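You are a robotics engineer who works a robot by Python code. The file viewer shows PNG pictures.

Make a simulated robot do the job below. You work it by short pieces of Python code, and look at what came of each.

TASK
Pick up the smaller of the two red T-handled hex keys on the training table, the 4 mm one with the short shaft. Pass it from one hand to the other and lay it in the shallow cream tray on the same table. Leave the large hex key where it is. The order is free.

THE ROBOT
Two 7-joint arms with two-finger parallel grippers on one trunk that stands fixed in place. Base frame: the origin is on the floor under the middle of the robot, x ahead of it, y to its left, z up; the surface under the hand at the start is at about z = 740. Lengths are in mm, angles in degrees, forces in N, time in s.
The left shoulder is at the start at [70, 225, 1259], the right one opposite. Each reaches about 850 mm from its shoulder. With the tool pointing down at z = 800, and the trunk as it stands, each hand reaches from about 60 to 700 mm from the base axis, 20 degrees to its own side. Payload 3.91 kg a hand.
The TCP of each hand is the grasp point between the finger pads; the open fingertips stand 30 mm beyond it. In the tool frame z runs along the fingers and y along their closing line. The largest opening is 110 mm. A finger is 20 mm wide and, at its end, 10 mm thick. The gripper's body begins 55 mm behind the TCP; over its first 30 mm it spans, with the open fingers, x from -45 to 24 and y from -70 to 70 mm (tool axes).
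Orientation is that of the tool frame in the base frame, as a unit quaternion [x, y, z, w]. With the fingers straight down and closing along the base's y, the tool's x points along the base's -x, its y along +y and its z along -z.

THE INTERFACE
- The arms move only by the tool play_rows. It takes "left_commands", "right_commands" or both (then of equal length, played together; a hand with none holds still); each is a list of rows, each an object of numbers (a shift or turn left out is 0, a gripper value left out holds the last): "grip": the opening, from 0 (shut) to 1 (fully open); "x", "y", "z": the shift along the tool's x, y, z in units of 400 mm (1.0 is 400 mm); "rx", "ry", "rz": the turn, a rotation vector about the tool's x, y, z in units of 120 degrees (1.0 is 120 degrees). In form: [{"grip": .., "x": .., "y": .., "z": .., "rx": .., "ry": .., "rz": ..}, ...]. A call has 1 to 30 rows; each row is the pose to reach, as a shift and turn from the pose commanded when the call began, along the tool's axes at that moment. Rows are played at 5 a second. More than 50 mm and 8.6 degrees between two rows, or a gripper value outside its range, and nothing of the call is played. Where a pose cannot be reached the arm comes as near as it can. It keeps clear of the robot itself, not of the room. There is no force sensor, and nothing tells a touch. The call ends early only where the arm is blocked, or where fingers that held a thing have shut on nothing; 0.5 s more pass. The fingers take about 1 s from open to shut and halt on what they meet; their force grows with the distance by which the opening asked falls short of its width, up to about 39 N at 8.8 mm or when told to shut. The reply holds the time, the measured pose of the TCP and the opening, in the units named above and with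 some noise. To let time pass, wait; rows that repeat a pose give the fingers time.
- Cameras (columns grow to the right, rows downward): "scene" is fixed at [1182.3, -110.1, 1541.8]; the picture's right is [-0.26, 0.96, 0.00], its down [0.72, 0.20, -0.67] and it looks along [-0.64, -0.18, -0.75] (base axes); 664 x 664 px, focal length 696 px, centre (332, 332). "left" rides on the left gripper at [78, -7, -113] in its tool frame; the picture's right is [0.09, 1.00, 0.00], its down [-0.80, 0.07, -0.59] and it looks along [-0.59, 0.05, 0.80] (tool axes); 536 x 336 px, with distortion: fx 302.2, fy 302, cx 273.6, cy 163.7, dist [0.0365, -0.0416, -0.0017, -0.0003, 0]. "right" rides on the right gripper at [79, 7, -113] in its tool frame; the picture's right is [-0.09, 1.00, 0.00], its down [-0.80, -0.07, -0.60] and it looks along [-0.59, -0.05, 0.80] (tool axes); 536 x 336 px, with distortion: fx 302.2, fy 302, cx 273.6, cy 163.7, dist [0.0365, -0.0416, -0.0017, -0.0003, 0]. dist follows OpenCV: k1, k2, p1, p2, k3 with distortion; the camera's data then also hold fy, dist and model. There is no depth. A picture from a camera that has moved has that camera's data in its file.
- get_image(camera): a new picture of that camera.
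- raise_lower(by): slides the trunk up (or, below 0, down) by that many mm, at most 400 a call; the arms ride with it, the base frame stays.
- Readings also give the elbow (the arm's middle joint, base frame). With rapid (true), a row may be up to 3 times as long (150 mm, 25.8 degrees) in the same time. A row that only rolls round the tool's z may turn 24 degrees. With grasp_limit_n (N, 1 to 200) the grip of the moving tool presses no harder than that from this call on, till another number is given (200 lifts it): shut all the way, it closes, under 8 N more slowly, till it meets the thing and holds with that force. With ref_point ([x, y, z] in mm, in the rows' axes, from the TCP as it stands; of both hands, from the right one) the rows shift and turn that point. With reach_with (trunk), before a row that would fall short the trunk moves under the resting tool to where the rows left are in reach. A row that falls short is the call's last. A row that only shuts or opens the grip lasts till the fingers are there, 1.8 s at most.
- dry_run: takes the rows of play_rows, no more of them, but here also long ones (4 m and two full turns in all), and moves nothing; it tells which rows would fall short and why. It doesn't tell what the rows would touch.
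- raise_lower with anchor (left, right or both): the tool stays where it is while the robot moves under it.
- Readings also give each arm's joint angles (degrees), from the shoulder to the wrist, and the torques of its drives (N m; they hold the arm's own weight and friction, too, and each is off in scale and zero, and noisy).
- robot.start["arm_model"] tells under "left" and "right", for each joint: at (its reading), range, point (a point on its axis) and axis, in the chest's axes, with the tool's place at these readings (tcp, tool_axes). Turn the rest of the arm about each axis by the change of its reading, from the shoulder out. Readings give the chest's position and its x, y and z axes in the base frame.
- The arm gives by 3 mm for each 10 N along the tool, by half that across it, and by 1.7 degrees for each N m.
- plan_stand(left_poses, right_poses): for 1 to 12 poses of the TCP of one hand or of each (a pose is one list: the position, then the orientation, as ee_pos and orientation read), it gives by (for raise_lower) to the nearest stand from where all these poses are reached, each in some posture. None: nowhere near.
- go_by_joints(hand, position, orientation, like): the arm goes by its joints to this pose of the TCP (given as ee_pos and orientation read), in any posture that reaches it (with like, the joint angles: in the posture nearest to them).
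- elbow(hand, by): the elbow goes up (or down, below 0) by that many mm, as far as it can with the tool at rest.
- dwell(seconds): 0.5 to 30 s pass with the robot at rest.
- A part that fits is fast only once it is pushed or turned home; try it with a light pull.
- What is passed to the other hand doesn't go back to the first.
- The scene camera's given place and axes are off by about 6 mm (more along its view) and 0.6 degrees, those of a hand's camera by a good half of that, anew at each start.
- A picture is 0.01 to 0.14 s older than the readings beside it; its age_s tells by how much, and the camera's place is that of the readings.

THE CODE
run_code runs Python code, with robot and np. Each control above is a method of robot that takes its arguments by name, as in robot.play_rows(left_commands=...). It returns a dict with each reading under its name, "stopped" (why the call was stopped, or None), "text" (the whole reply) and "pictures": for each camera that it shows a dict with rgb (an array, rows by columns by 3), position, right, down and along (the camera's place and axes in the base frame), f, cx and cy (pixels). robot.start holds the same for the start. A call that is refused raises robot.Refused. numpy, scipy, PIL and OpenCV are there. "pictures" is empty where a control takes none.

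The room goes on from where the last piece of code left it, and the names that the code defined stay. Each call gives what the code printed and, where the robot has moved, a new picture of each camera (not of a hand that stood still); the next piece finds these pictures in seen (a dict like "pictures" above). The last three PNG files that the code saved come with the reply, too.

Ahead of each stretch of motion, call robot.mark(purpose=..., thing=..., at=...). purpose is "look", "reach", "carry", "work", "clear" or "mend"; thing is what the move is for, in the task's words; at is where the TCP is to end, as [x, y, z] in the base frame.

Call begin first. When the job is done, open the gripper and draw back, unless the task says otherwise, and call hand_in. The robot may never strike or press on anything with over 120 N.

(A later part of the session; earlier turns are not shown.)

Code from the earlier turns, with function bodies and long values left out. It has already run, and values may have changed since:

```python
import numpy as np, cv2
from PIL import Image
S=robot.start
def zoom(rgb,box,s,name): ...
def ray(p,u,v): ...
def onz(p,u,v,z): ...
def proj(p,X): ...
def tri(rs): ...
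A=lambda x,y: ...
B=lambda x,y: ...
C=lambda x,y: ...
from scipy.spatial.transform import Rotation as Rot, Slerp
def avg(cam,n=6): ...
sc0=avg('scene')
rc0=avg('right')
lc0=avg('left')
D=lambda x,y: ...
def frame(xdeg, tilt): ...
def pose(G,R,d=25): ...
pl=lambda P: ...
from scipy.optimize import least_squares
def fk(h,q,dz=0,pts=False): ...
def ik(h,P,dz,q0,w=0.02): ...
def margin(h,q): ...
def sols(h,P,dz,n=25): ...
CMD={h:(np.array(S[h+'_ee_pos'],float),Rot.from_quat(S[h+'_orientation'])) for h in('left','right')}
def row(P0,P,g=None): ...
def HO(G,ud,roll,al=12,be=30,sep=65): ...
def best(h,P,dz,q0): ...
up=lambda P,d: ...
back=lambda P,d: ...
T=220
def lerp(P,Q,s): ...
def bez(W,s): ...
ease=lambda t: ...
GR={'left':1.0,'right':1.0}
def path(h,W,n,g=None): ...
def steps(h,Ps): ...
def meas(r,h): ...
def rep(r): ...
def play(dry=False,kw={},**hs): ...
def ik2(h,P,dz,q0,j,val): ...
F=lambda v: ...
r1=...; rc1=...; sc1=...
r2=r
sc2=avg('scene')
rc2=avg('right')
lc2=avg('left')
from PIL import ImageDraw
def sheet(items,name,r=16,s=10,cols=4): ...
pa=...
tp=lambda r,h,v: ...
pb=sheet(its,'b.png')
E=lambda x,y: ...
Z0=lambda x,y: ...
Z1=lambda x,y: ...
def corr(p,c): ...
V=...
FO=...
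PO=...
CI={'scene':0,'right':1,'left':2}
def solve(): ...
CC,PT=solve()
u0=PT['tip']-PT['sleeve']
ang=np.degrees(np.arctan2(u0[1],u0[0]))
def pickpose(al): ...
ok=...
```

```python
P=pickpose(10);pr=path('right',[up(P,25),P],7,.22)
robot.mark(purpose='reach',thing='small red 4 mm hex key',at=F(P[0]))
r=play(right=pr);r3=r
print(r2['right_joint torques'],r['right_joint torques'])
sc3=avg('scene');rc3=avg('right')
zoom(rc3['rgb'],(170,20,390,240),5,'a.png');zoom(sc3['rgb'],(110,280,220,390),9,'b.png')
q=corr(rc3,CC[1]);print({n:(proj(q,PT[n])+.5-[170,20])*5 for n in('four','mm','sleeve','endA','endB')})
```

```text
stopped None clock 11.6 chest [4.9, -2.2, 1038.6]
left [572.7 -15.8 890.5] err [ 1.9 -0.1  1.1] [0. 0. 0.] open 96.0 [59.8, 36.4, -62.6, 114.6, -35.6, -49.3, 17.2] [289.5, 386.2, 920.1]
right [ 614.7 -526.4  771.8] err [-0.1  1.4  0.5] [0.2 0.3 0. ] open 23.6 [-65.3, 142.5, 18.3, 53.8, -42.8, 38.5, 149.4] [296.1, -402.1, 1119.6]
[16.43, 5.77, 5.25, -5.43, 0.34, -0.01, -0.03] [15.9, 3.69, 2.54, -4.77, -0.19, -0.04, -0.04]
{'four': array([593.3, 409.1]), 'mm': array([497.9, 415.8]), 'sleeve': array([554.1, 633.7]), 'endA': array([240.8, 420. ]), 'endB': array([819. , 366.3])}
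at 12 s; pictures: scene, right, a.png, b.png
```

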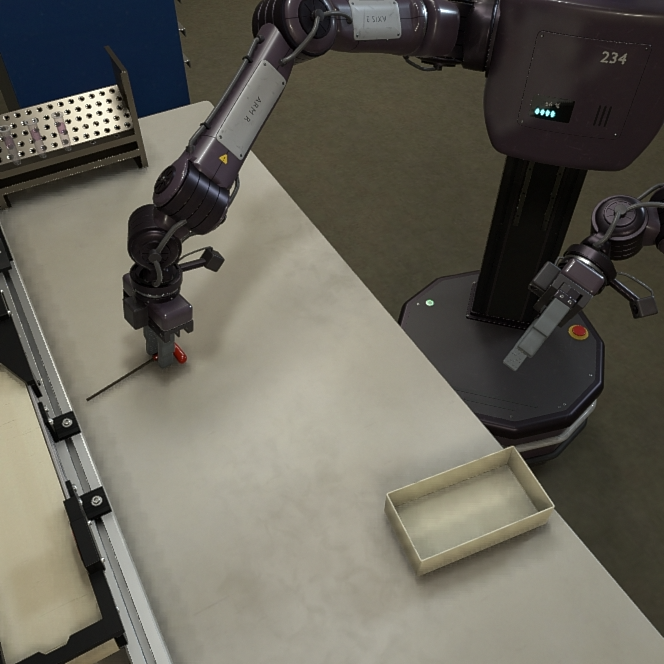

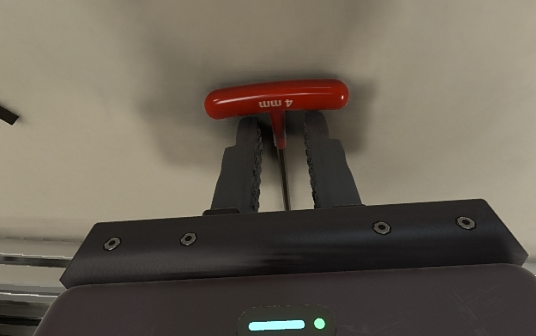

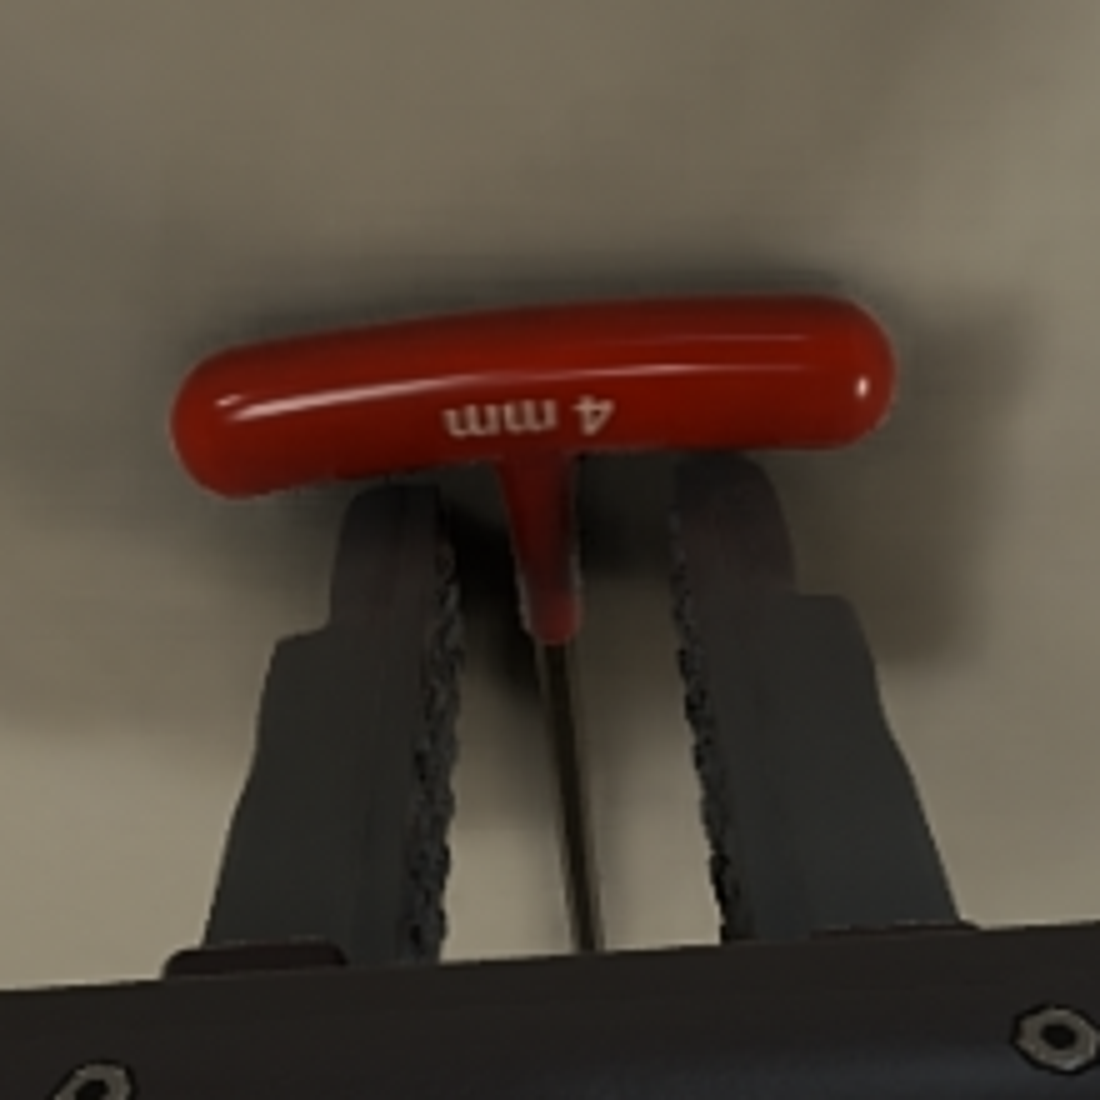

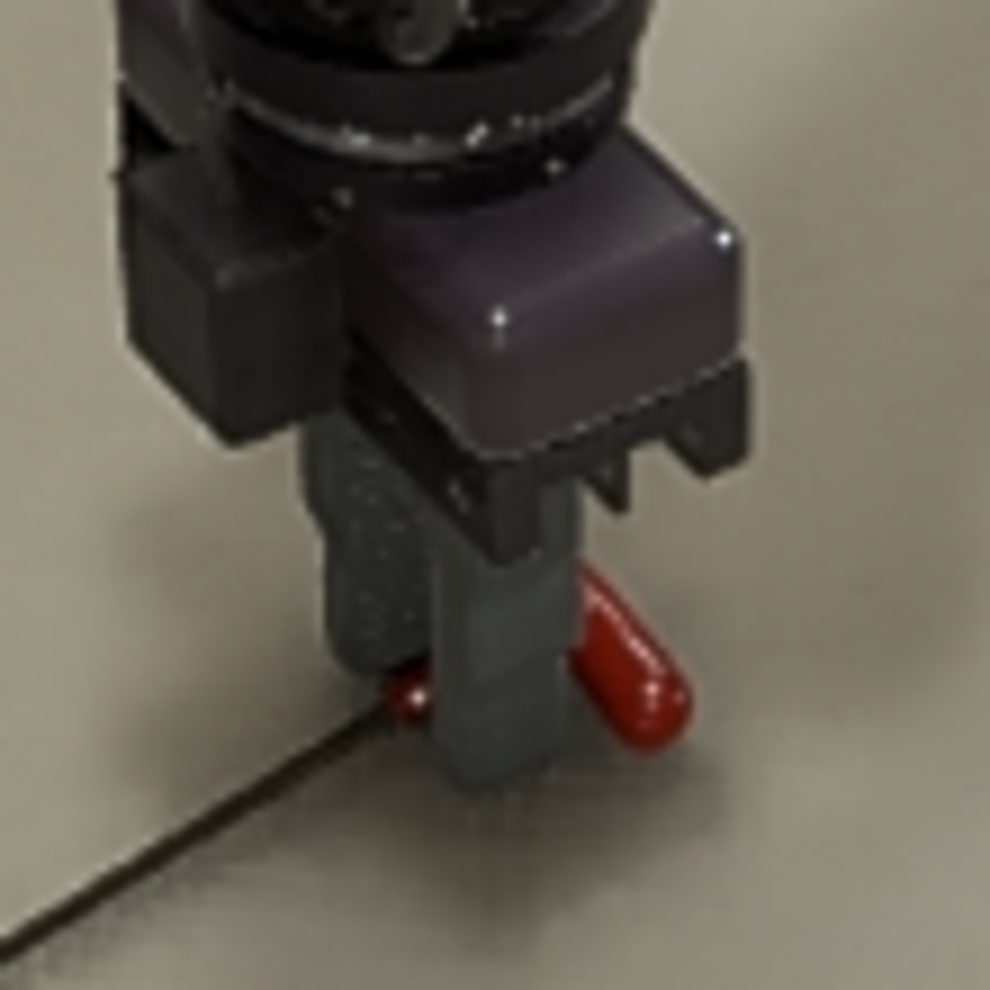

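```python
CMD['right']=meas(r3,'right')
P=(CMD['right'][0]+[-0.7,-1.2,-0.9],CMD['right'][1])
robot.mark(purpose='reach',thing='small red 4 mm hex key',at=F(P[0]))
r=play(right=([P,P],[.18,0.]),kw=dict(grasp_limit_n=28));r4=r
rc4=avg('right');sc4=avg('scene')
zoom(rc4['rgb'],(170,20,390,240),5,'a.png');zoom(sc4['rgb'],(70,280,220,420),7,'b.png')
```

```text
stopped None clock 13.4 chest [5.0, 0.8, 1038.8]
left [572.4 -15.7 890.7] err [1.6 0.  1.3] [0. 0. 0.] open 96.0 [59.8, 36.4, -62.6, 114.6, -35.6, -49.3, 17.1] [289.5, 386.2, 920.1]
right [ 613.7 -528.6  770.8] err [-0.3 -1.  -0.1] [-0.1  0.1 -0.2] open 5.7 [-65.7, 142.6, 18.1, 53.1, -42.9, 39.0, 149.2] [303.1, -401.6, 1122.0]
at 13 s; pictures: scene, right, a.png, b.png
```

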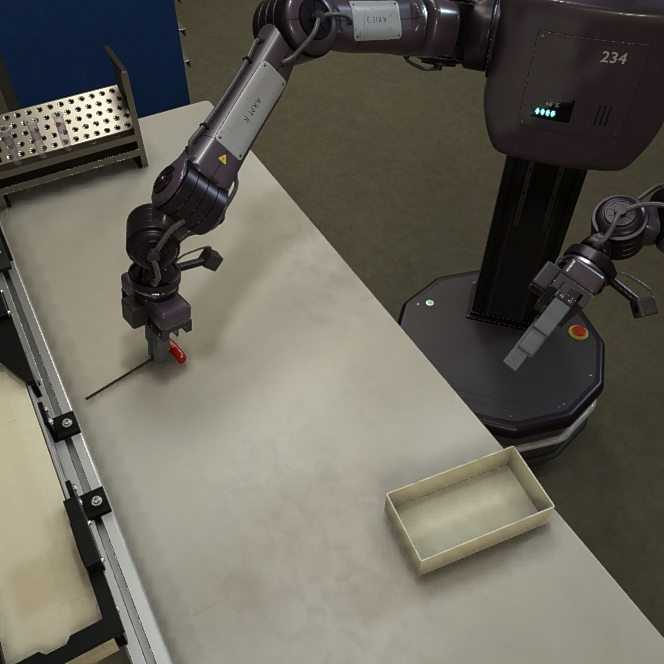

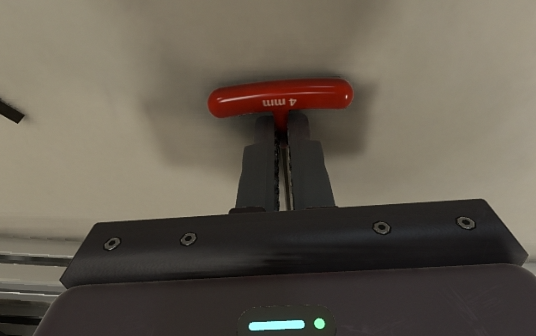

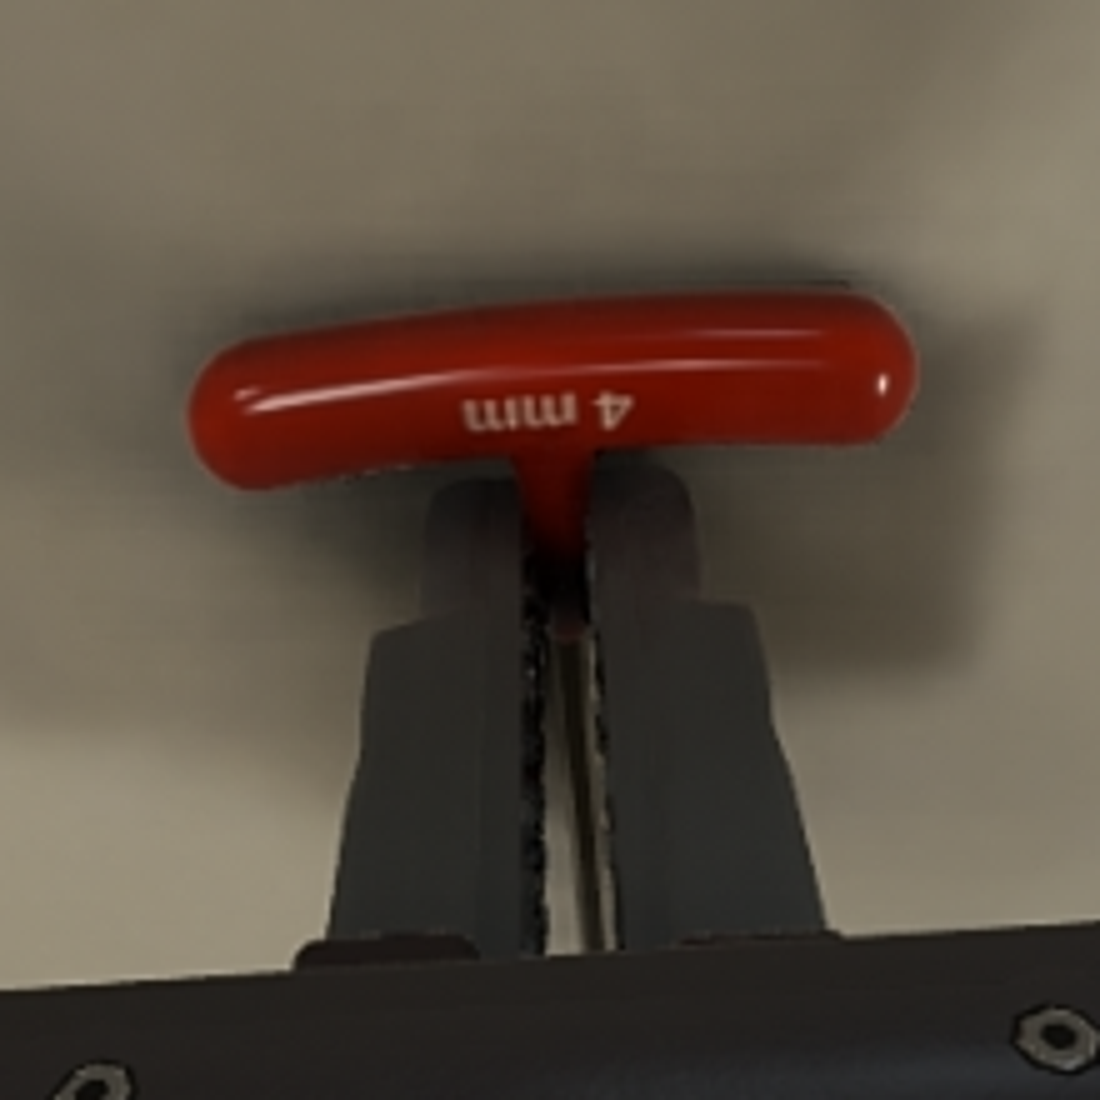

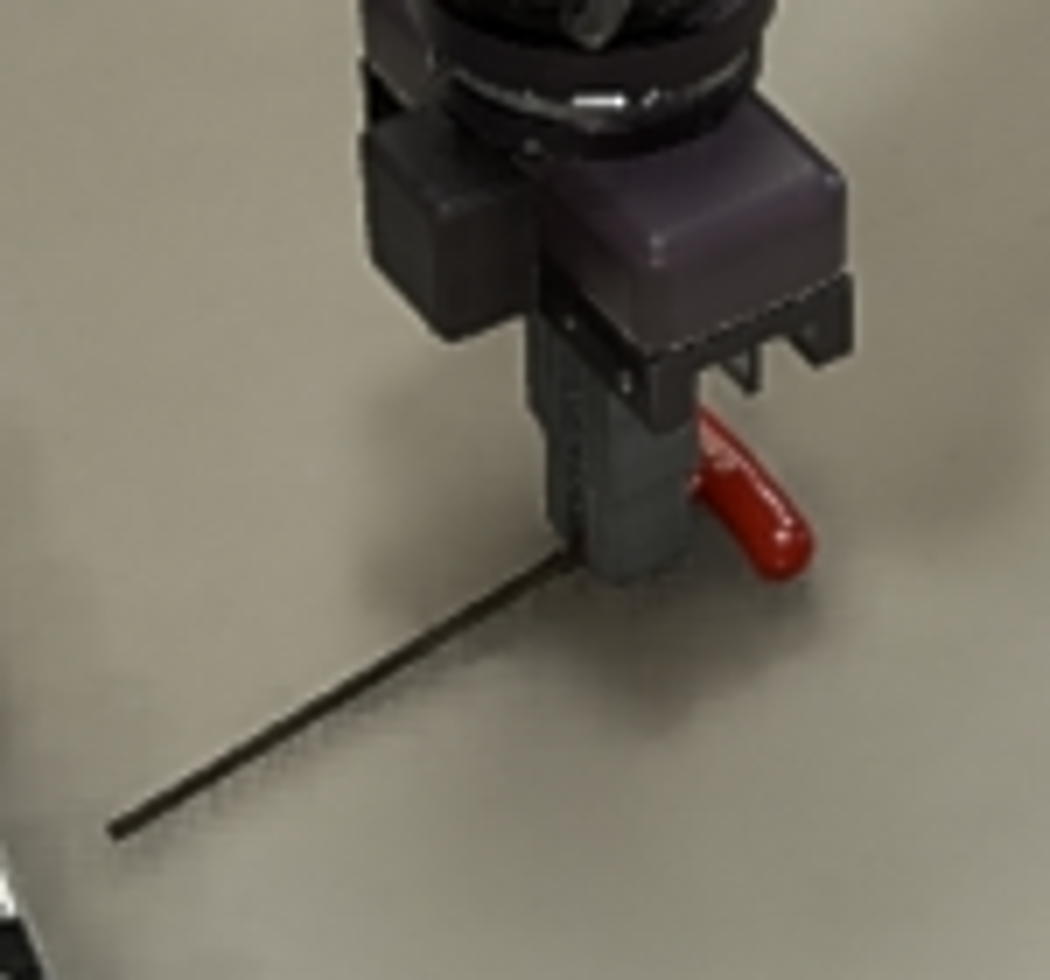

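```python
CMD['right']=meas(r4,'right');P4=CMD['right']
KR={n:P4[1].inv().apply(PT[n]+[-.5,-.8,0]-P4[0]) for n in('tip','sleeve','endA','endB','four','mm')};print(KR)
PR,PL=HO([660,-135,870],95,60,al=12)
W1=(P4[0]+[-8,8,95],P4[1]);mid=lerp(P4,PR,.6);W2=(np.array([610,-330,890.]),mid[1])
pr=path('right',[W1,W2,PR],30)
q=np.array(r4['right_joint angles'])
for P in pr[0][::2]:
    q,e=best('right',P,-T,np.clip(q,-65.9,None) if False else q)
    print(P[0],P[0]+P[1].apply(KR['tip']),q.round(),round(e,1))
t=play(dry=True,right=pr)
```

```text
{'tip': array([-118.3,    0.9,   50.5]), 'sleeve': array([-9.5,  0.5, 27.5]), 'endA': array([ 21.3, -28.2,  22.6]), 'endB': array([22. , 28.1, 22.4]), 'four': array([22.5,  6.3, 16. ]), 'mm': array([22.8, -2.6, 15.5])}
[ 613.4 -528.2  774.7] [ 718.3 -596.2  744.7] [-66. 144.  16.  52. -41.  41. 151.] 0.0
[ 612.5 -525.8  785.4] [ 718.2 -593.   756.1] [-64. 143.  18.  53. -44.  40. 148.] 0.0
[ 611.6 -520.1  798.8] [ 719.5 -584.6  771.6] [-62. 143.  18.  56. -46.  38. 146.] 0.0
[ 610.7 -509.3  813.6] [ 722.8 -568.2  790.6] [-59. 140.  23.  60. -51.  32. 140.] 0.0
[ 610.2 -492.5  828.5] [ 728.1 -541.2  812.1] [-56. 137.  29.  66. -55.  24. 135.] 0.0
[ 610.2 -468.8  842.5] [ 734.3 -502.   834.8] [-52. 134.  32.  74. -57.  15. 130.] 0.0
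[ 611.  -438.7  854.9] [ 739.1 -450.3  856.8] [-49. 131.  35.  83. -57.   5. 124.] 0.0
[ 612.5 -402.8  865.1] [ 739.8 -387.8  875.7] [-47. 130.  37.  92. -55.  -3. 117.] 0.0
[ 614.9 -362.8  872.8] [ 734.6 -318.7  889.5] [-46. 128.  38.  99. -51. -11. 108.] 0.0
[ 618.2 -320.5  878.3] [ 723.3 -248.7  896.7] [-46. 128.  39. 105. -45. -18.  98.] 0.0
[ 622.1 -278.1  881.6] [ 707.5 -183.3  897.5] [-47. 129.  39. 109. -38. -23.  86.] 0.0
[ 626.4 -237.9  883.2] [ 690.1 -126.6  893.2] [-49. 131.  39. 111. -30. -25.  73.] 0.0
[ 630.8 -201.9  883.6] [674.  -80.8 886. ] [-51. 133.  39. 111. -23. -26.  62.] 0.0
[ 634.9 -172.   883.2] [661.2 -46.2 878.2] [-53. 135.  40. 110. -18. -25.  53.] 0.0
[ 638.2 -149.8  882.5] [652.3 -22.4 871.5] [-54. 137.  40. 109. -14. -25.  46.] 0.0
{'right': array([21.5,  7.7])}
every row is in reach
at 13 s; pictures: scene
```

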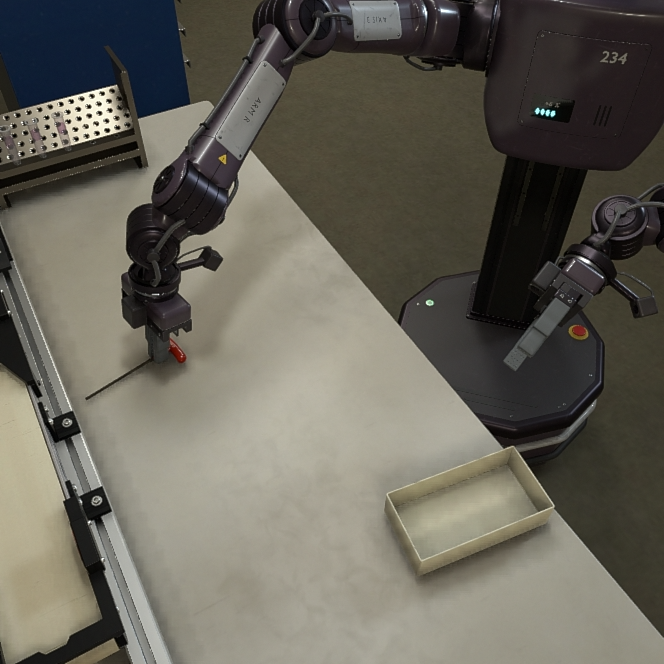

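```python
robot.mark(purpose='carry',thing='small red 4 mm hex key',at=F(PR[0]))
r=play(right=pr);r5=r
sc5=avg('scene');rc5=avg('right');lc5=avg('left')
zoom(rc5['rgb'],(170,20,390,240),5,'a.png');zoom(sc5['rgb'],(370,290,590,460),5,'b.png');zoom(lc5['rgb'],(120,0,420,220),4,'c.png')
```

```text
stopped stopped in row 17 (right hand): the held thing left the tool; the commanded pose is now the measured one clock 17.2 chest [5.4, 1.0, 1038.9]
left [572.7 -15.8 890.5] err [ 1.9 -0.1  1.1] [0. 0. 0.] open 96.0 [59.8, 36.4, -62.6, 114.5, -35.6, -49.3, 17.1] [289.5, 386.2, 920.1]
right [ 614.8 -366.2  871. ] err [ -24.6 -224.2  -11.2] [ 34.1  21.9 -64. ] open 0.3 [-39.2, 135.0, 26.1, 101.0, -44.2, -7.0, 115.6] [220.3, -430.7, 1198.5]
at 17 s; pictures: scene, right, a.png, b.png, c.png
```

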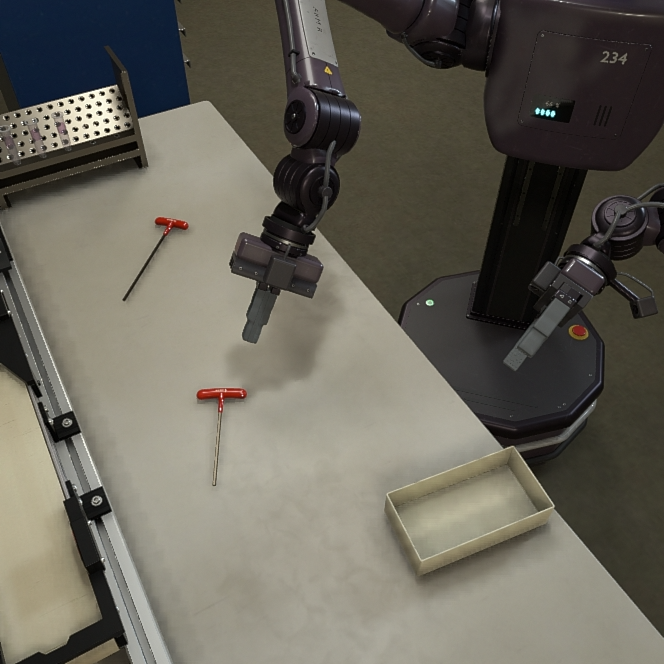

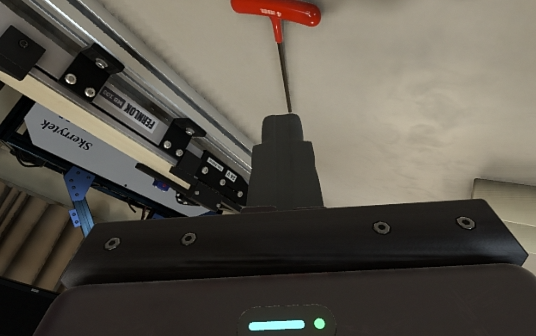

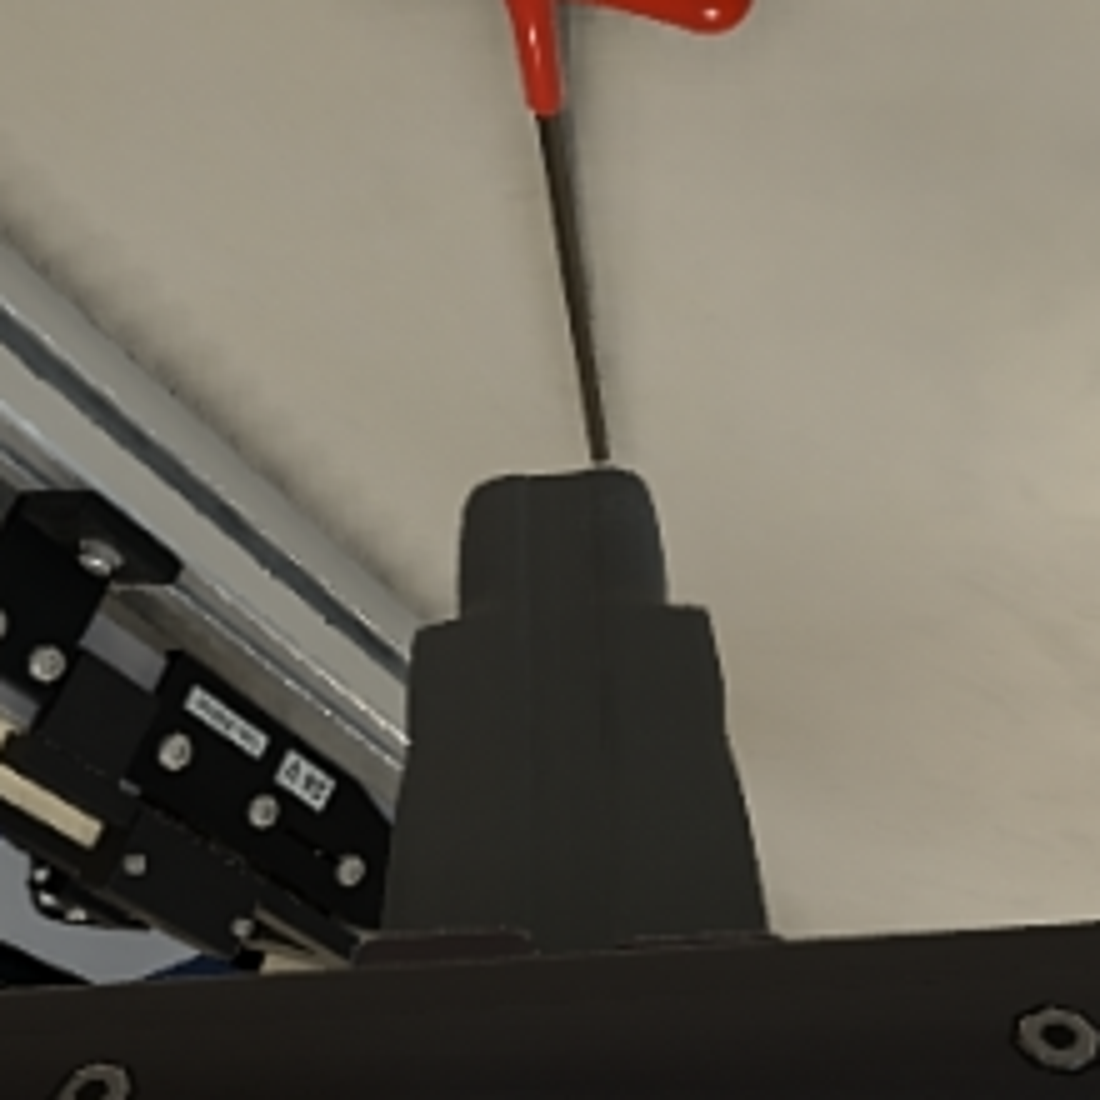

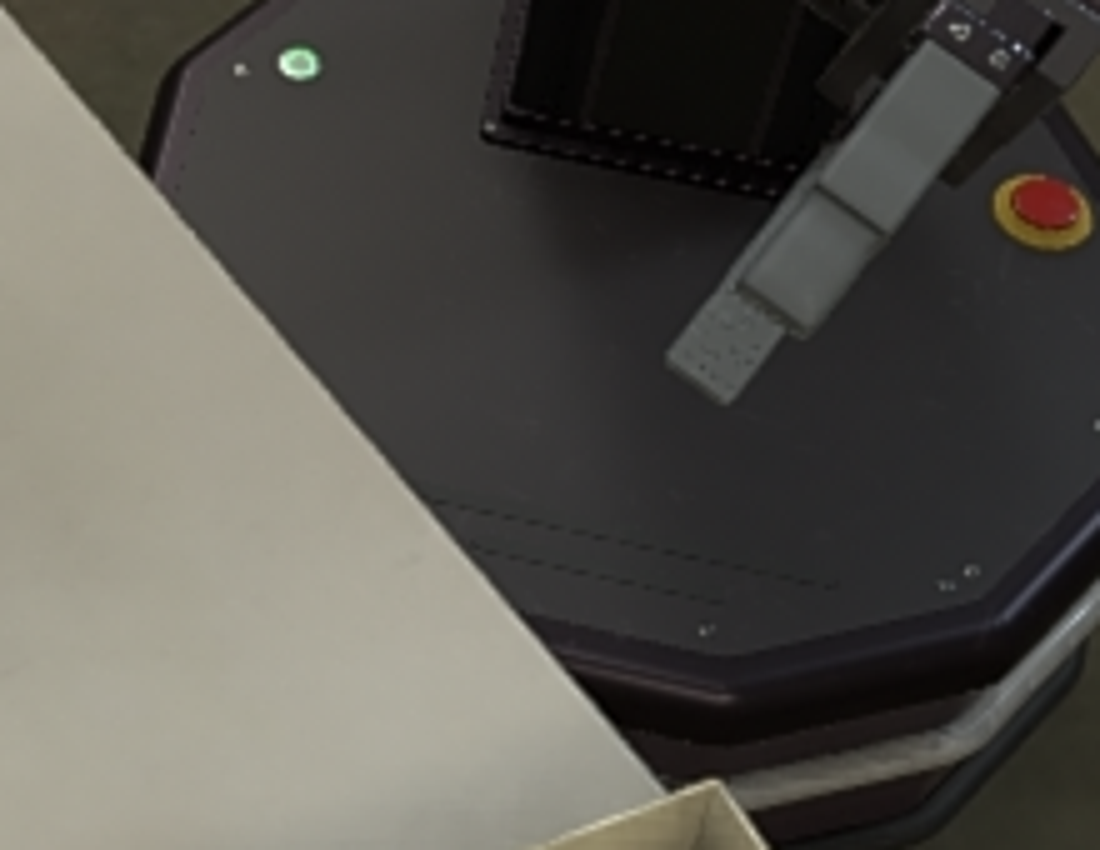

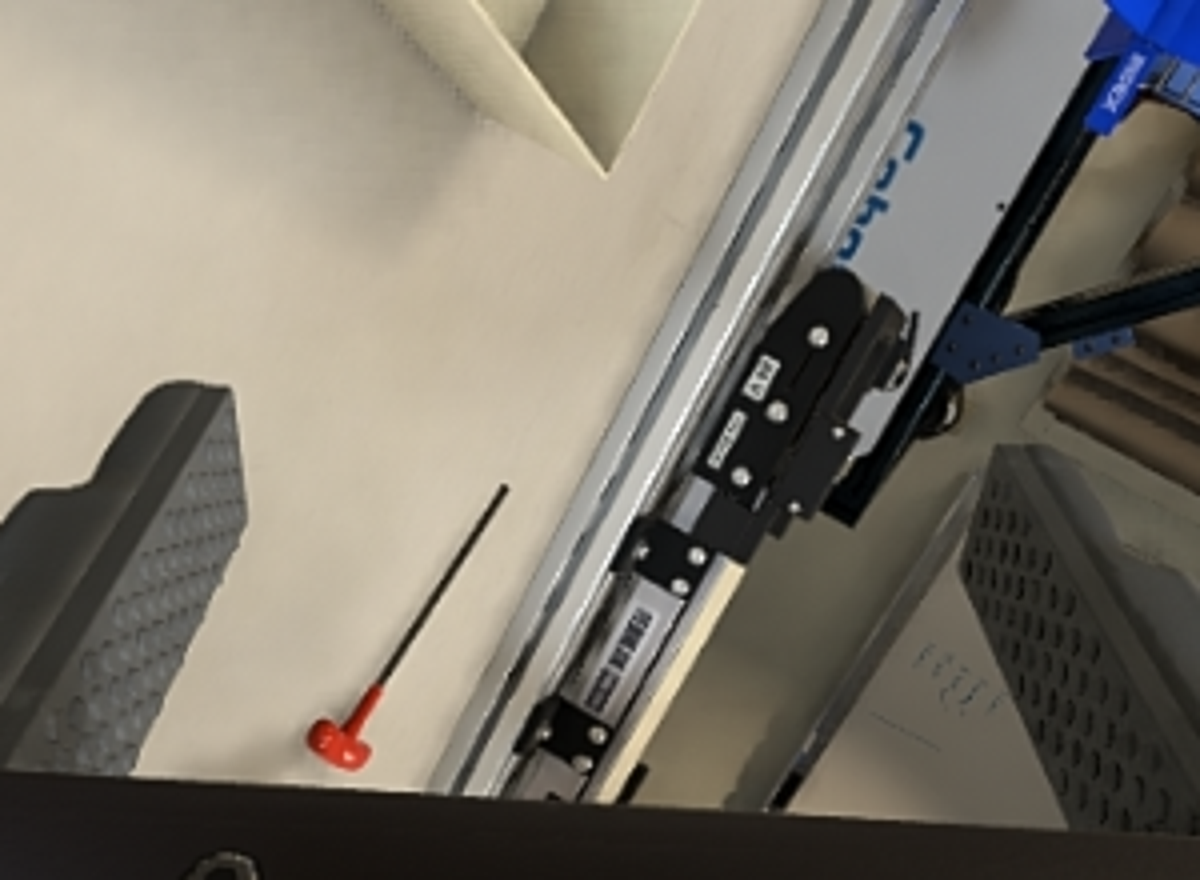

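```python
def overlay(p,box,s,pts,name,gam=.7):
    im=Image.fromarray((255*(np.asarray(p['rgb'])/255.)**gam).astype(np.uint8)).crop(box);im=im.resize((im.width*s,im.height*s),Image.BICUBIC);d=ImageDraw.Draw(im)
    for X in pts:
        u,v=(proj(p,X)+.5-box[:2])*s;d.ellipse((u-2,v-2,u+2,v+2),fill=(0,255,255))
    im.save(name)
s4=corr(sc4,CC[0])
overlay(s4,(130,335,190,380),18,[tp(r4,'right',[x,y,30.1]) for x in(-9.6,9.6) for y in(-2.85,2.85,11)]+[tp(r4,'right',[-9.6,0,z]) for z in(30,28,26,24,22)],'a.png')
print(meas(r5,'right')[1].as_matrix()[:,2].round(2).tolist())
zoom(sc5['rgb'],(170,375,280,495),9,'b.png');zoom(rc5['rgb'],(215,0,335,125),9,'c.png')
```

```text
[0.59, -0.2, -0.78]
at 17 s; pictures: a.png, b.png, c.png
```

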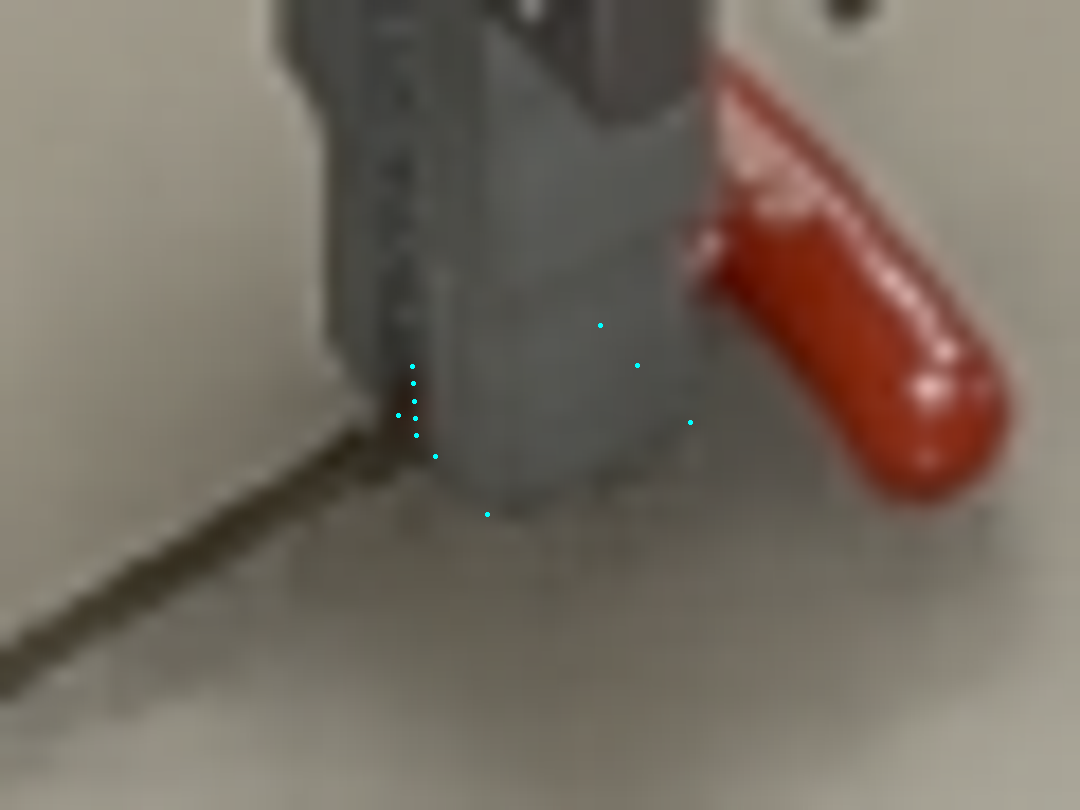

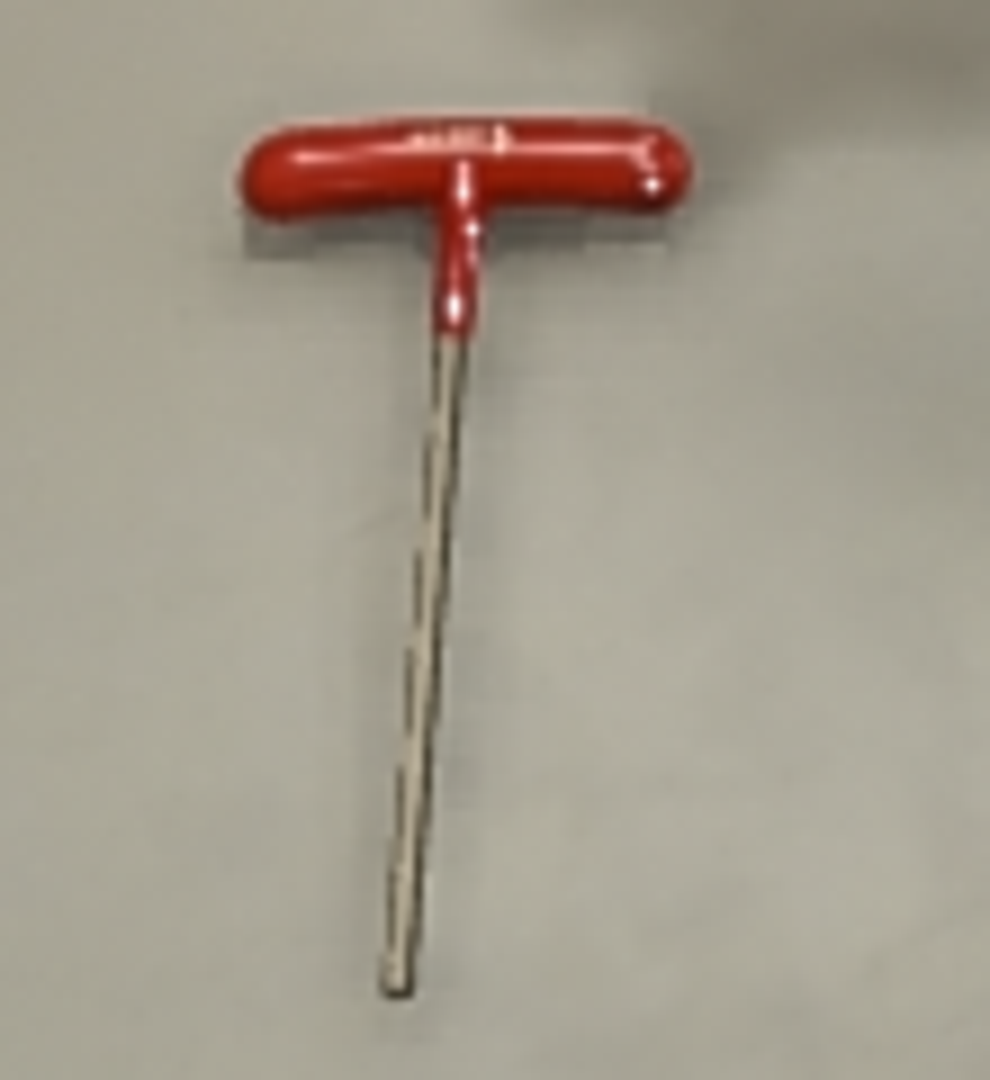

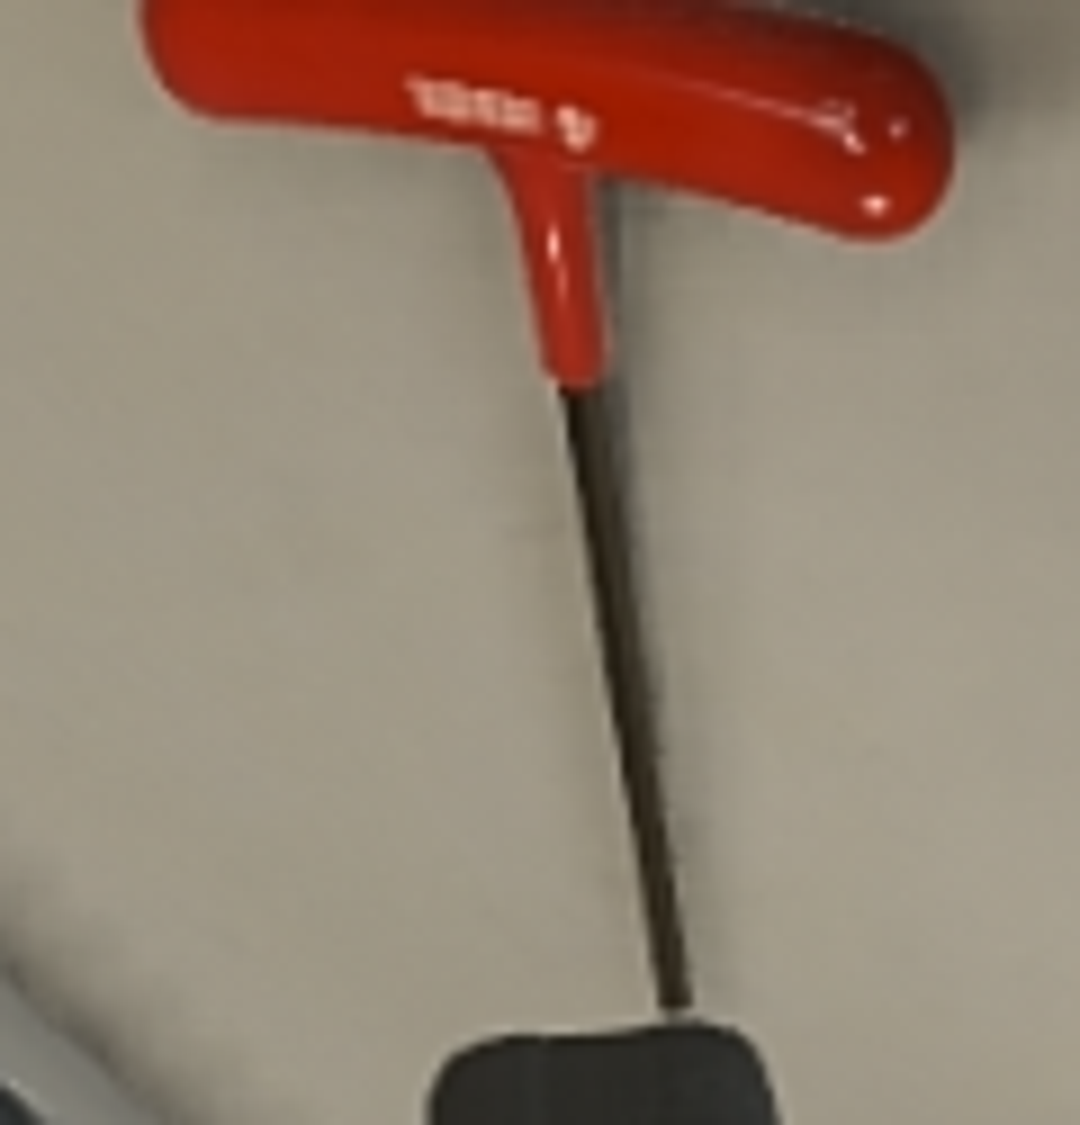

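```python
s5=corr(sc5,CC[0]);c5=corr(rc5,CC[1]);l5=corr(lc5,CC[2])
Sb=lambda x,y:np.array([170+x/9-.5,375+y/9-.5]);Rb=lambda x,y:np.array([215+x/9-.5,y/9-.5]);Lb=lambda x,y:np.array([120+x/4-.5,y/4-.5])
V.update({'s5':('scene',sc5,r5),'r5':('right',rc5,r5),'l5':('left',lc5,r5),'r3':('right',rc3,r3)})
E3=lambda x,y:np.array([170+x/5-.5,20+y/5-.5])
PO['four'].append(('r3',E3(593,414),.6));PO['mm'].append(('r3',E3(500,419),.6))
PO['tip5']=[('s5',Sb(398,986),.5),('r5',Rb(675,1001),.6),('l5',Lb(504,488),.6)]
PO['sl5']=[('s5',Sb(452,337),.6),('r5',Rb(574,378),.8),('l5',Lb(378,688),.6)]
PO['four5']=[('s5',Sb(502,140),.5),('r5',Rb(576,128),.6)]
PO['mm5']=[('s5',Sb(448,140),.6),('r5',Rb(474,107),.6)]
import io,contextlib
with contextlib.redirect_stdout(io.StringIO()) as o: CC,PT=solve()
print('\n'.join(o.getvalue().split('\n')[27:]))
u=PT['tip5']-PT['sl5'];ang=np.degrees(np.arctan2(u[1],u[0]));print(ang,np.linalg.norm(u));u/=np.linalg.norm(u)
G2=PT['sl5']-9.5*u;print(G2)
q5=np.array(r5['right_joint angles'])
for al in(0,5,10):
    P=pose([G2[0],G2[1],738.5],frame(ang+180,al),30.1)
    for dz in(-220,-280): print(al,dz,ik('right',P,dz,q5))
P=pose([G2[0],G2[1],738.5],frame(ang+180,0),30.1)
for P_ in(P,up(P,80)):
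    for q in sols('right',P_,-T)[:8]: print(q,round(margin('right',q)),fk('right',q,-T,True)[3])
    print()
```

```text
bigtip [ 526.1 -634.7  741.4] [array([-0. ,  0.1]), array([-0.2,  0.1]), array([0.1, 0.2])]
tip [ 719.1 -595.8  740.3] [array([-0. ,  0.1]), array([ 0. , -0.2]), array([-0.1,  0.3])]
bolt1 [ 784.6 -576.2  785.8] [array([-0.,  0.]), array([0., 0.])]
bolt2 [ 875.6 -485.2  785.2] [array([ 0.1, -0.1]), array([-0.1, -0. ])]
sleeve [ 626.2 -535.1  744.9] [array([ 0. , -0.3]), array([0.3, 0.2]), array([-0.1, -0.1])]
four [ 601.3 -511.9  751.1] [array([-0.2,  0.2]), array([ 0.1, -0.1]), array([-0.4, -0.2]), array([ 0.1, -0.2])]
mm [ 596.2 -519.   751.4] [array([-0.1,  0.2]), array([ 0.1, -0.1]), array([0. , 0.1]), array([-0.1, -0. ])]
endA [ 584.3 -541.9  744.7] [array([0.4, 0.2]), array([-1. ,  0.4]), array([0.6, 0.5])]
endB [ 614.7 -494.4  744.7] [array([-0. , -0.1]), array([ 0.4, -0.4]), array([-0.6, -0.2])]
bigsleeve [ 365.7 -635.   747.4] [array([ 0.2, -0.1]), array([-0.4, -0.2])]
t1 [661.1  -7.1 782. ] [array([0.3, 0.1]), array([-0.3, -0.1])]
t2 [732.3  48.6 781.8] [array([-0.2, -0. ]), array([0.3, 0.1])]
t3 [842.7 -92.3 780.3] [array([0.2, 0.1]), array([-0.2, -0.1])]
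t4 [ 770.3 -149.2  781.4] [array([-0.1, -0.1]), array([ 0. , -0.2])]
tip5 [ 795.9 -370.8  740.8] [array([0.1, 0.1]), array([-0.1, -0.1]), array([0.2, 0.1])]
sl5 [ 690.7 -403.3  745.4] [array([0.2, 0.1]), array([-0. , -0.3]), array([0.4, 0.1])]
four5 [ 657.1 -407.2  751.7] [array([0.2, 0.1]), array([-0.2, -0. ])]
mm5 [ 659.4 -415.5  751.8] [array([0.1, 0. ]), array([-0.1, -0. ])]
[-0.19, -1.52, -11.77, -0.47, 0.15, -0.39, -3.91, -1.23, -3.27, 0.25, -0.16, -0.01, -1.31, 2.72, 5.03, -0.01, 0.26, 0.33, 9.59, 30.3] 26.111817463443277
{'bigtip': array([0.6, 1. , 1.3]), 'tip': array([0.7, 0.8, 1.2]), 'bolt1': array([0.9, 1. , 1.5]), 'bolt2': array([0.9, 1. , 1.5]), 'sleeve': array([0.7, 0.7, 1.3]), 'four': array([0.6, 0.5, 1.1]), 'mm': array([0.5, 0.5, 1.1]), 'endA': array([0.8, 0.9, 1.6]), 'endB': array([0.9, 0.7, 1.5]), 'bigsleeve': array([0.9, 1.5, 2.3]), 't1': array([0.8, 0.6, 1.6]), 't2': array([0.8, 0.6, 1.6]), 't3': array([0.8, 0.7, 1.7]), 't4': array([0.9, 0.7, 1.1]), 'tip5': array([0.8, 0.7, 1. ]), 'sl5': array([0.9, 0.7, 1. ]), 'four5': array([0.8, 0.6, 0.9]), 'mm5': array([0.9, 0.6, 1. ])}

17.162308266973692 110.17146985130807
[ 681.6 -406.1  745.8]
0 -220 (array([-65. , 146. ,  28.7,  60.3, -44.5,  36.2, 107.5]), np.float64(59.06411406753741))
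0 -280 (array([-65. , 146. ,  39.1,  53.7, -60.4,  35.5,  96.3]), np.float64(52.44353110961079))
5 -220 (array([-65. , 146. ,  27.2,  60.3, -40.2,  36.4, 109.9]), np.float64(43.44977820358113))
5 -280 (array([-65. , 146. ,  37.8,  53.4, -56.8,  36.6,  98. ]), np.float64(35.990131730478986))
10 -220 (array([-65. , 146. ,  25.3,  60.5, -35.3,  36.3, 112.6]), np.float64(28.31423695746719))
10 -280 (array([-65. , 146. ,  36.3,  53.1, -52.9,  37.7, 100. ]), np.float64(19.641683277942402))
[ 69.   18.4   9.4  23.6 -32.9 -94.4  -4.8] 21 [ 340.9 -322.3  954.5]
[ 66.5  17.1  10.2  28.2 -25.1 -96.4 -11.9] 19 [ 338.7 -316.3  941.7]
[ 65.9  16.8  10.2  29.3 -22.5 -96.8 -14.2] 18 [ 338.2 -314.6  938.6]
[ 66.2  13.5   3.1  29.5  22.1 -96.8 -52.8] 18 [ 343.6 -295.9  938.2]
[ 64.6  14.1   4.7  32.1  13.  -97.7 -44.8] 17 [ 339.9 -299.4  931. ]
[ 64.3  15.7   9.2  32.3 -11.9 -97.8 -23.5] 17 [ 336.9 -308.9  930.5]
[ 64.   15.5   8.7  32.8  -8.8 -97.9 -26.2] 17 [ 336.8 -307.6  929.2]

[  76.9   13.7   -5.6   23.2   40.4 -103.4  -68.9] 12 [ 357.7 -293.8  990.6]
[  75.1   17.8   13.6   25.9  -37.2 -104.3   -1.4] 11 [ 348.5 -320.9  983.3]
[  72.3   14.9   -3.    31.3   28.  -105.9  -57.6] 9 [ 351.5 -300.7  968.6]
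[  69.2   15.4    4.5   36.8    4.  -106.8  -37. ] 8 [ 346.  -306.   953.8]
[ 88.3  21.4   2.1   3.  -47.4 -92.    8.7] 1 [ 348.5 -334.8 1049.1]
[ 88.3  21.4   2.1   3.  -47.4 -92.    8.7] 1 [ 348.5 -334.8 1049.1]
at 17 s; pictures: none, as the robot has not moved
```

```python
Pk=pose([G2[0],G2[1],738.5],frame(ang+180,0),30.1)
for name,Pt in [('a',up(Pk,90)),('b',pose([660,-412,830],frame(ang+180,15),30.1)),('c',pose([650,-400,850],frame(ang+180,30),30.1))]:
  for q0 in([66,15,5,40,0,-100,-35],[110,30,-120,50,-60,0,90],[70,35,-40,60,-60,-50,40]):
    qt,e=best('right',Pt,-T,np.array(q0,float))
    print(name,qt.round(),round(e,1))
    print('   ',[fk('right',q5+(qt-q5)*s,-T)[0].round() for s in np.linspace(0,1,7)])
print(onz(s5,147,165,740),onz(s5,8,207,740),tri([ray(s5,107,47),(onz(s5,147,165,740)+[-60,-70,0],np.array([0,0,1.]))]))
```

```text
a [  79.   14.   -7.   22.   42. -104.  -70.] 0.0
    [array([ 611., -366.,  873.]), array([ 645., -573., 1081.]), array([ 532., -786., 1147.]), array([ 435., -893., 1030.]), array([ 466., -840.,  859.]), array([ 587., -653.,  788.]), array([ 682., -406.,  859.])]
a [ 104.   17. -147.   22.  -75.   53.   80.] 26.6
    [array([ 611., -366.,  873.]), array([ 503., -617.,  855.]), array([ 391., -659.,  709.]), array([ 378., -552.,  576.]), array([ 435., -437.,  544.]), array([ 541., -399.,  625.]), array([ 666., -401.,  855.])]
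a [  79.   19.   13.   21.  -42. -104.    3.] 0.0
    [array([ 611., -366.,  873.]), array([ 620., -581., 1067.]), array([ 508., -775., 1109.]), array([ 431., -861.,  991.]), array([ 476., -801.,  840.]), array([ 595., -626.,  786.]), array([ 682., -406.,  859.])]
b [  54.   11.   20.   67.    0. -109.  -39.] 0.0
    [array([ 611., -366.,  873.]), array([ 639., -512., 1027.]), array([ 578., -665., 1097.]), array([ 508., -763., 1048.]), array([ 504., -754.,  930.]), array([ 574., -627.,  844.]), array([ 653., -414.,  859.])]
b [ 113.   40. -127.   52.  -67.   29.   88.] 0.0
    [array([ 611., -366.,  873.]), array([ 534., -581.,  901.]), array([ 456., -650.,  816.]), array([ 460., -589.,  710.]), array([ 520., -480.,  673.]), array([ 591., -409.,  721.]), array([ 653., -414.,  859.])]
b [ 113.   40. -127.   51.  -68.   29.   88.] 0.0
    [array([ 611., -366.,  873.]), array([ 535., -581.,  902.]), array([ 456., -651.,  816.]), array([ 460., -591.,  711.]), array([ 520., -481.,  674.]), array([ 591., -410.,  721.]), array([ 653., -414.,  859.])]
c [  48.    3.   31.   84.    0. -106.  -45.] 0.0
    [array([ 611., -366.,  873.]), array([ 637., -486., 1016.]), array([ 588., -620., 1092.]), array([ 522., -713., 1062.]), array([ 509., -716.,  960.]), array([ 565., -606.,  873.]), array([ 636., -404.,  876.])]
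c [ 115.   60. -115.   76.  -59.   13.   93.] 0.0
    [array([ 611., -366.,  873.]), array([ 551., -549.,  926.]), array([ 485., -629.,  888.]), array([ 482., -605.,  813.]), array([ 533., -521.,  776.]), array([ 593., -437.,  799.]), array([ 636., -404.,  876.])]
c [ 113.   60. -112.   76.  -60.   12.   92.] 0.0
    [array([ 611., -366.,  873.]), array([ 553., -548.,  928.]), array([ 487., -629.,  891.]), array([ 482., -609.,  818.]), array([ 532., -528.,  780.]), array([ 592., -442.,  801.]), array([ 636., -404.,  876.])]
[ 177.6 -758.5  740. ] [ 366.3 -946.9  740. ] (array([ 116.4, -826.8,  940.3]), [np.float64(2.10282970148859), np.float64(2.1028297014889143)])
at 17 s; pictures: none, as the robot has not moved
```

```python
Pt=pose([668,-410,845],frame(ang+180,5),30.1)
qt,e=ik2('right',Pt,-T,np.array([66,15,5,40,0,-100,-35.]),4,-15);print(qt,e,ik('right',Pt,-T,q5)[1])
robot.mark(purpose='mend',thing='small red 4 mm hex key',at=F(Pt[0]))
try:
    r=robot.go_by_joints(hand='right',position=F(Pt[0]),orientation=F(Pt[1].as_quat()),like=F(qt))
    CMD['right']=Pt;rep(r);r6=r
except robot.Refused as ex: print('refused',ex)
```

```text
[  64.    14.1   16.3   50.8  -15.  -112.   -23.4] 1.0628852012777735e-05 28.12383093153757
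refused it found no way there; nothing moved
at 17 s; pictures: scene
```

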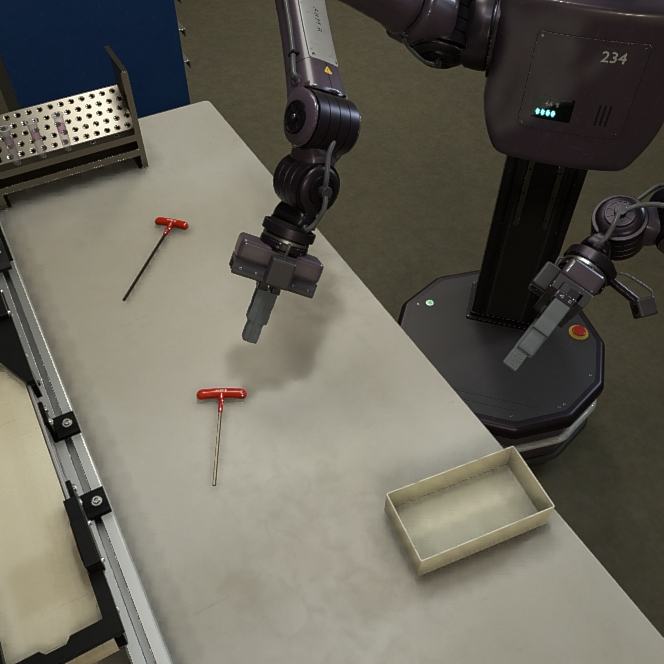

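```python
def now(n=4):
    rs=[robot.get_image(camera='right') for i in range(n)];r=dict(rs[-1])
    for h in('left','right'):
        r[h+'_ee_pos']=np.mean([x[h+'_ee_pos'] for x in rs],0);r[h+'_orientation']=Rot.from_quat([x[h+'_orientation'] for x in rs]).mean().as_quat()
    return r
try:
    rn=now();print(rn['right_ee_pos'],rn['clock'])
except Exception as ex: print('no readings',ex);rn=r5
CMD['right']=meas(rn,'right');GR['right']=0
uh=np.array([u[0],u[1],0]);uh/=np.linalg.norm(uh)
HC=(PT['four5']*0.3+PT['mm5']*0.7);HC[2]=0;print('handle centre',HC,(PT['sl5']-HC)@uh)
def corner(N,al,a=None):
    R=frame((ang if a is None else a)+180,al);return np.array(N)-R.apply([9.6,0,30.2]),R
N0=PT['sl5']-16*uh;N0[2]=741
for d,al in[(0,20),(0,24),(30,16),(60,8),(90,0),(100,0)]:
    print(d,al,best('right',corner(N0-d*uh,al),-T,q5))
H0=corner(N0,24)
pr=path('right',[back(H0,60),back(H0,18)],9,.22)
print([P[0] for P in pr[0]])
play(dry=True,right=pr)
print(robot.dry_run(right_commands=[row(CMD['right'],P) for P in [back(H0,18),H0,corner(N0-50*uh,12),corner(N0-100*uh,0)]])['text'])
```

```text
no readings 'left_ee_pos'
handle centre [ 658.7 -413.     0. ] 33.406954565946585
0 20 (array([-66. , 144.9,  24.6,  59.9, -27.6,  34.7, 115.5]), np.float64(0.010962182587274164))
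0 24 (array([-64.4, 141.2,  25.4,  64.3, -25. ,  29.9, 115.2]), np.float64(0.009016625707929209))
30 16 (array([-63.6, 142.9,  25. ,  63.4, -33.9,  34.6, 111.7]), np.float64(0.009844122596394032))
60 8 (array([-63.6, 145.4,  23.7,  61.6, -42. ,  39.5, 108.1]), np.float64(0.011255956327563522))
90 0 (array([-66. , 147. ,  26.3,  57.8, -54.4,  42.2, 100.1]), np.float64(0.6212898118058735))
100 0 (array([-63.2, 146.4,  22.7,  61.9, -51. ,  42.3, 102.9]), np.float64(0.01218875881304319))
[array([ 618.9, -372.1,  865.7]), array([ 625.2, -380.8,  857.2]), array([ 632.7, -390.3,  846.5]), array([ 640.5, -398.9,  834.7]), array([ 647.9, -405.5,  822.6]), array([ 654.3, -409.6,  811.3]), array([ 659.4, -411.4,  801.3]), array([ 663. , -411.6,  793.7]), array([ 665. , -411.2,  788.9])]
{'right': array([16.6,  4.9])}
every row is in reach
every row is in reach
at 17 s; pictures: scene
```

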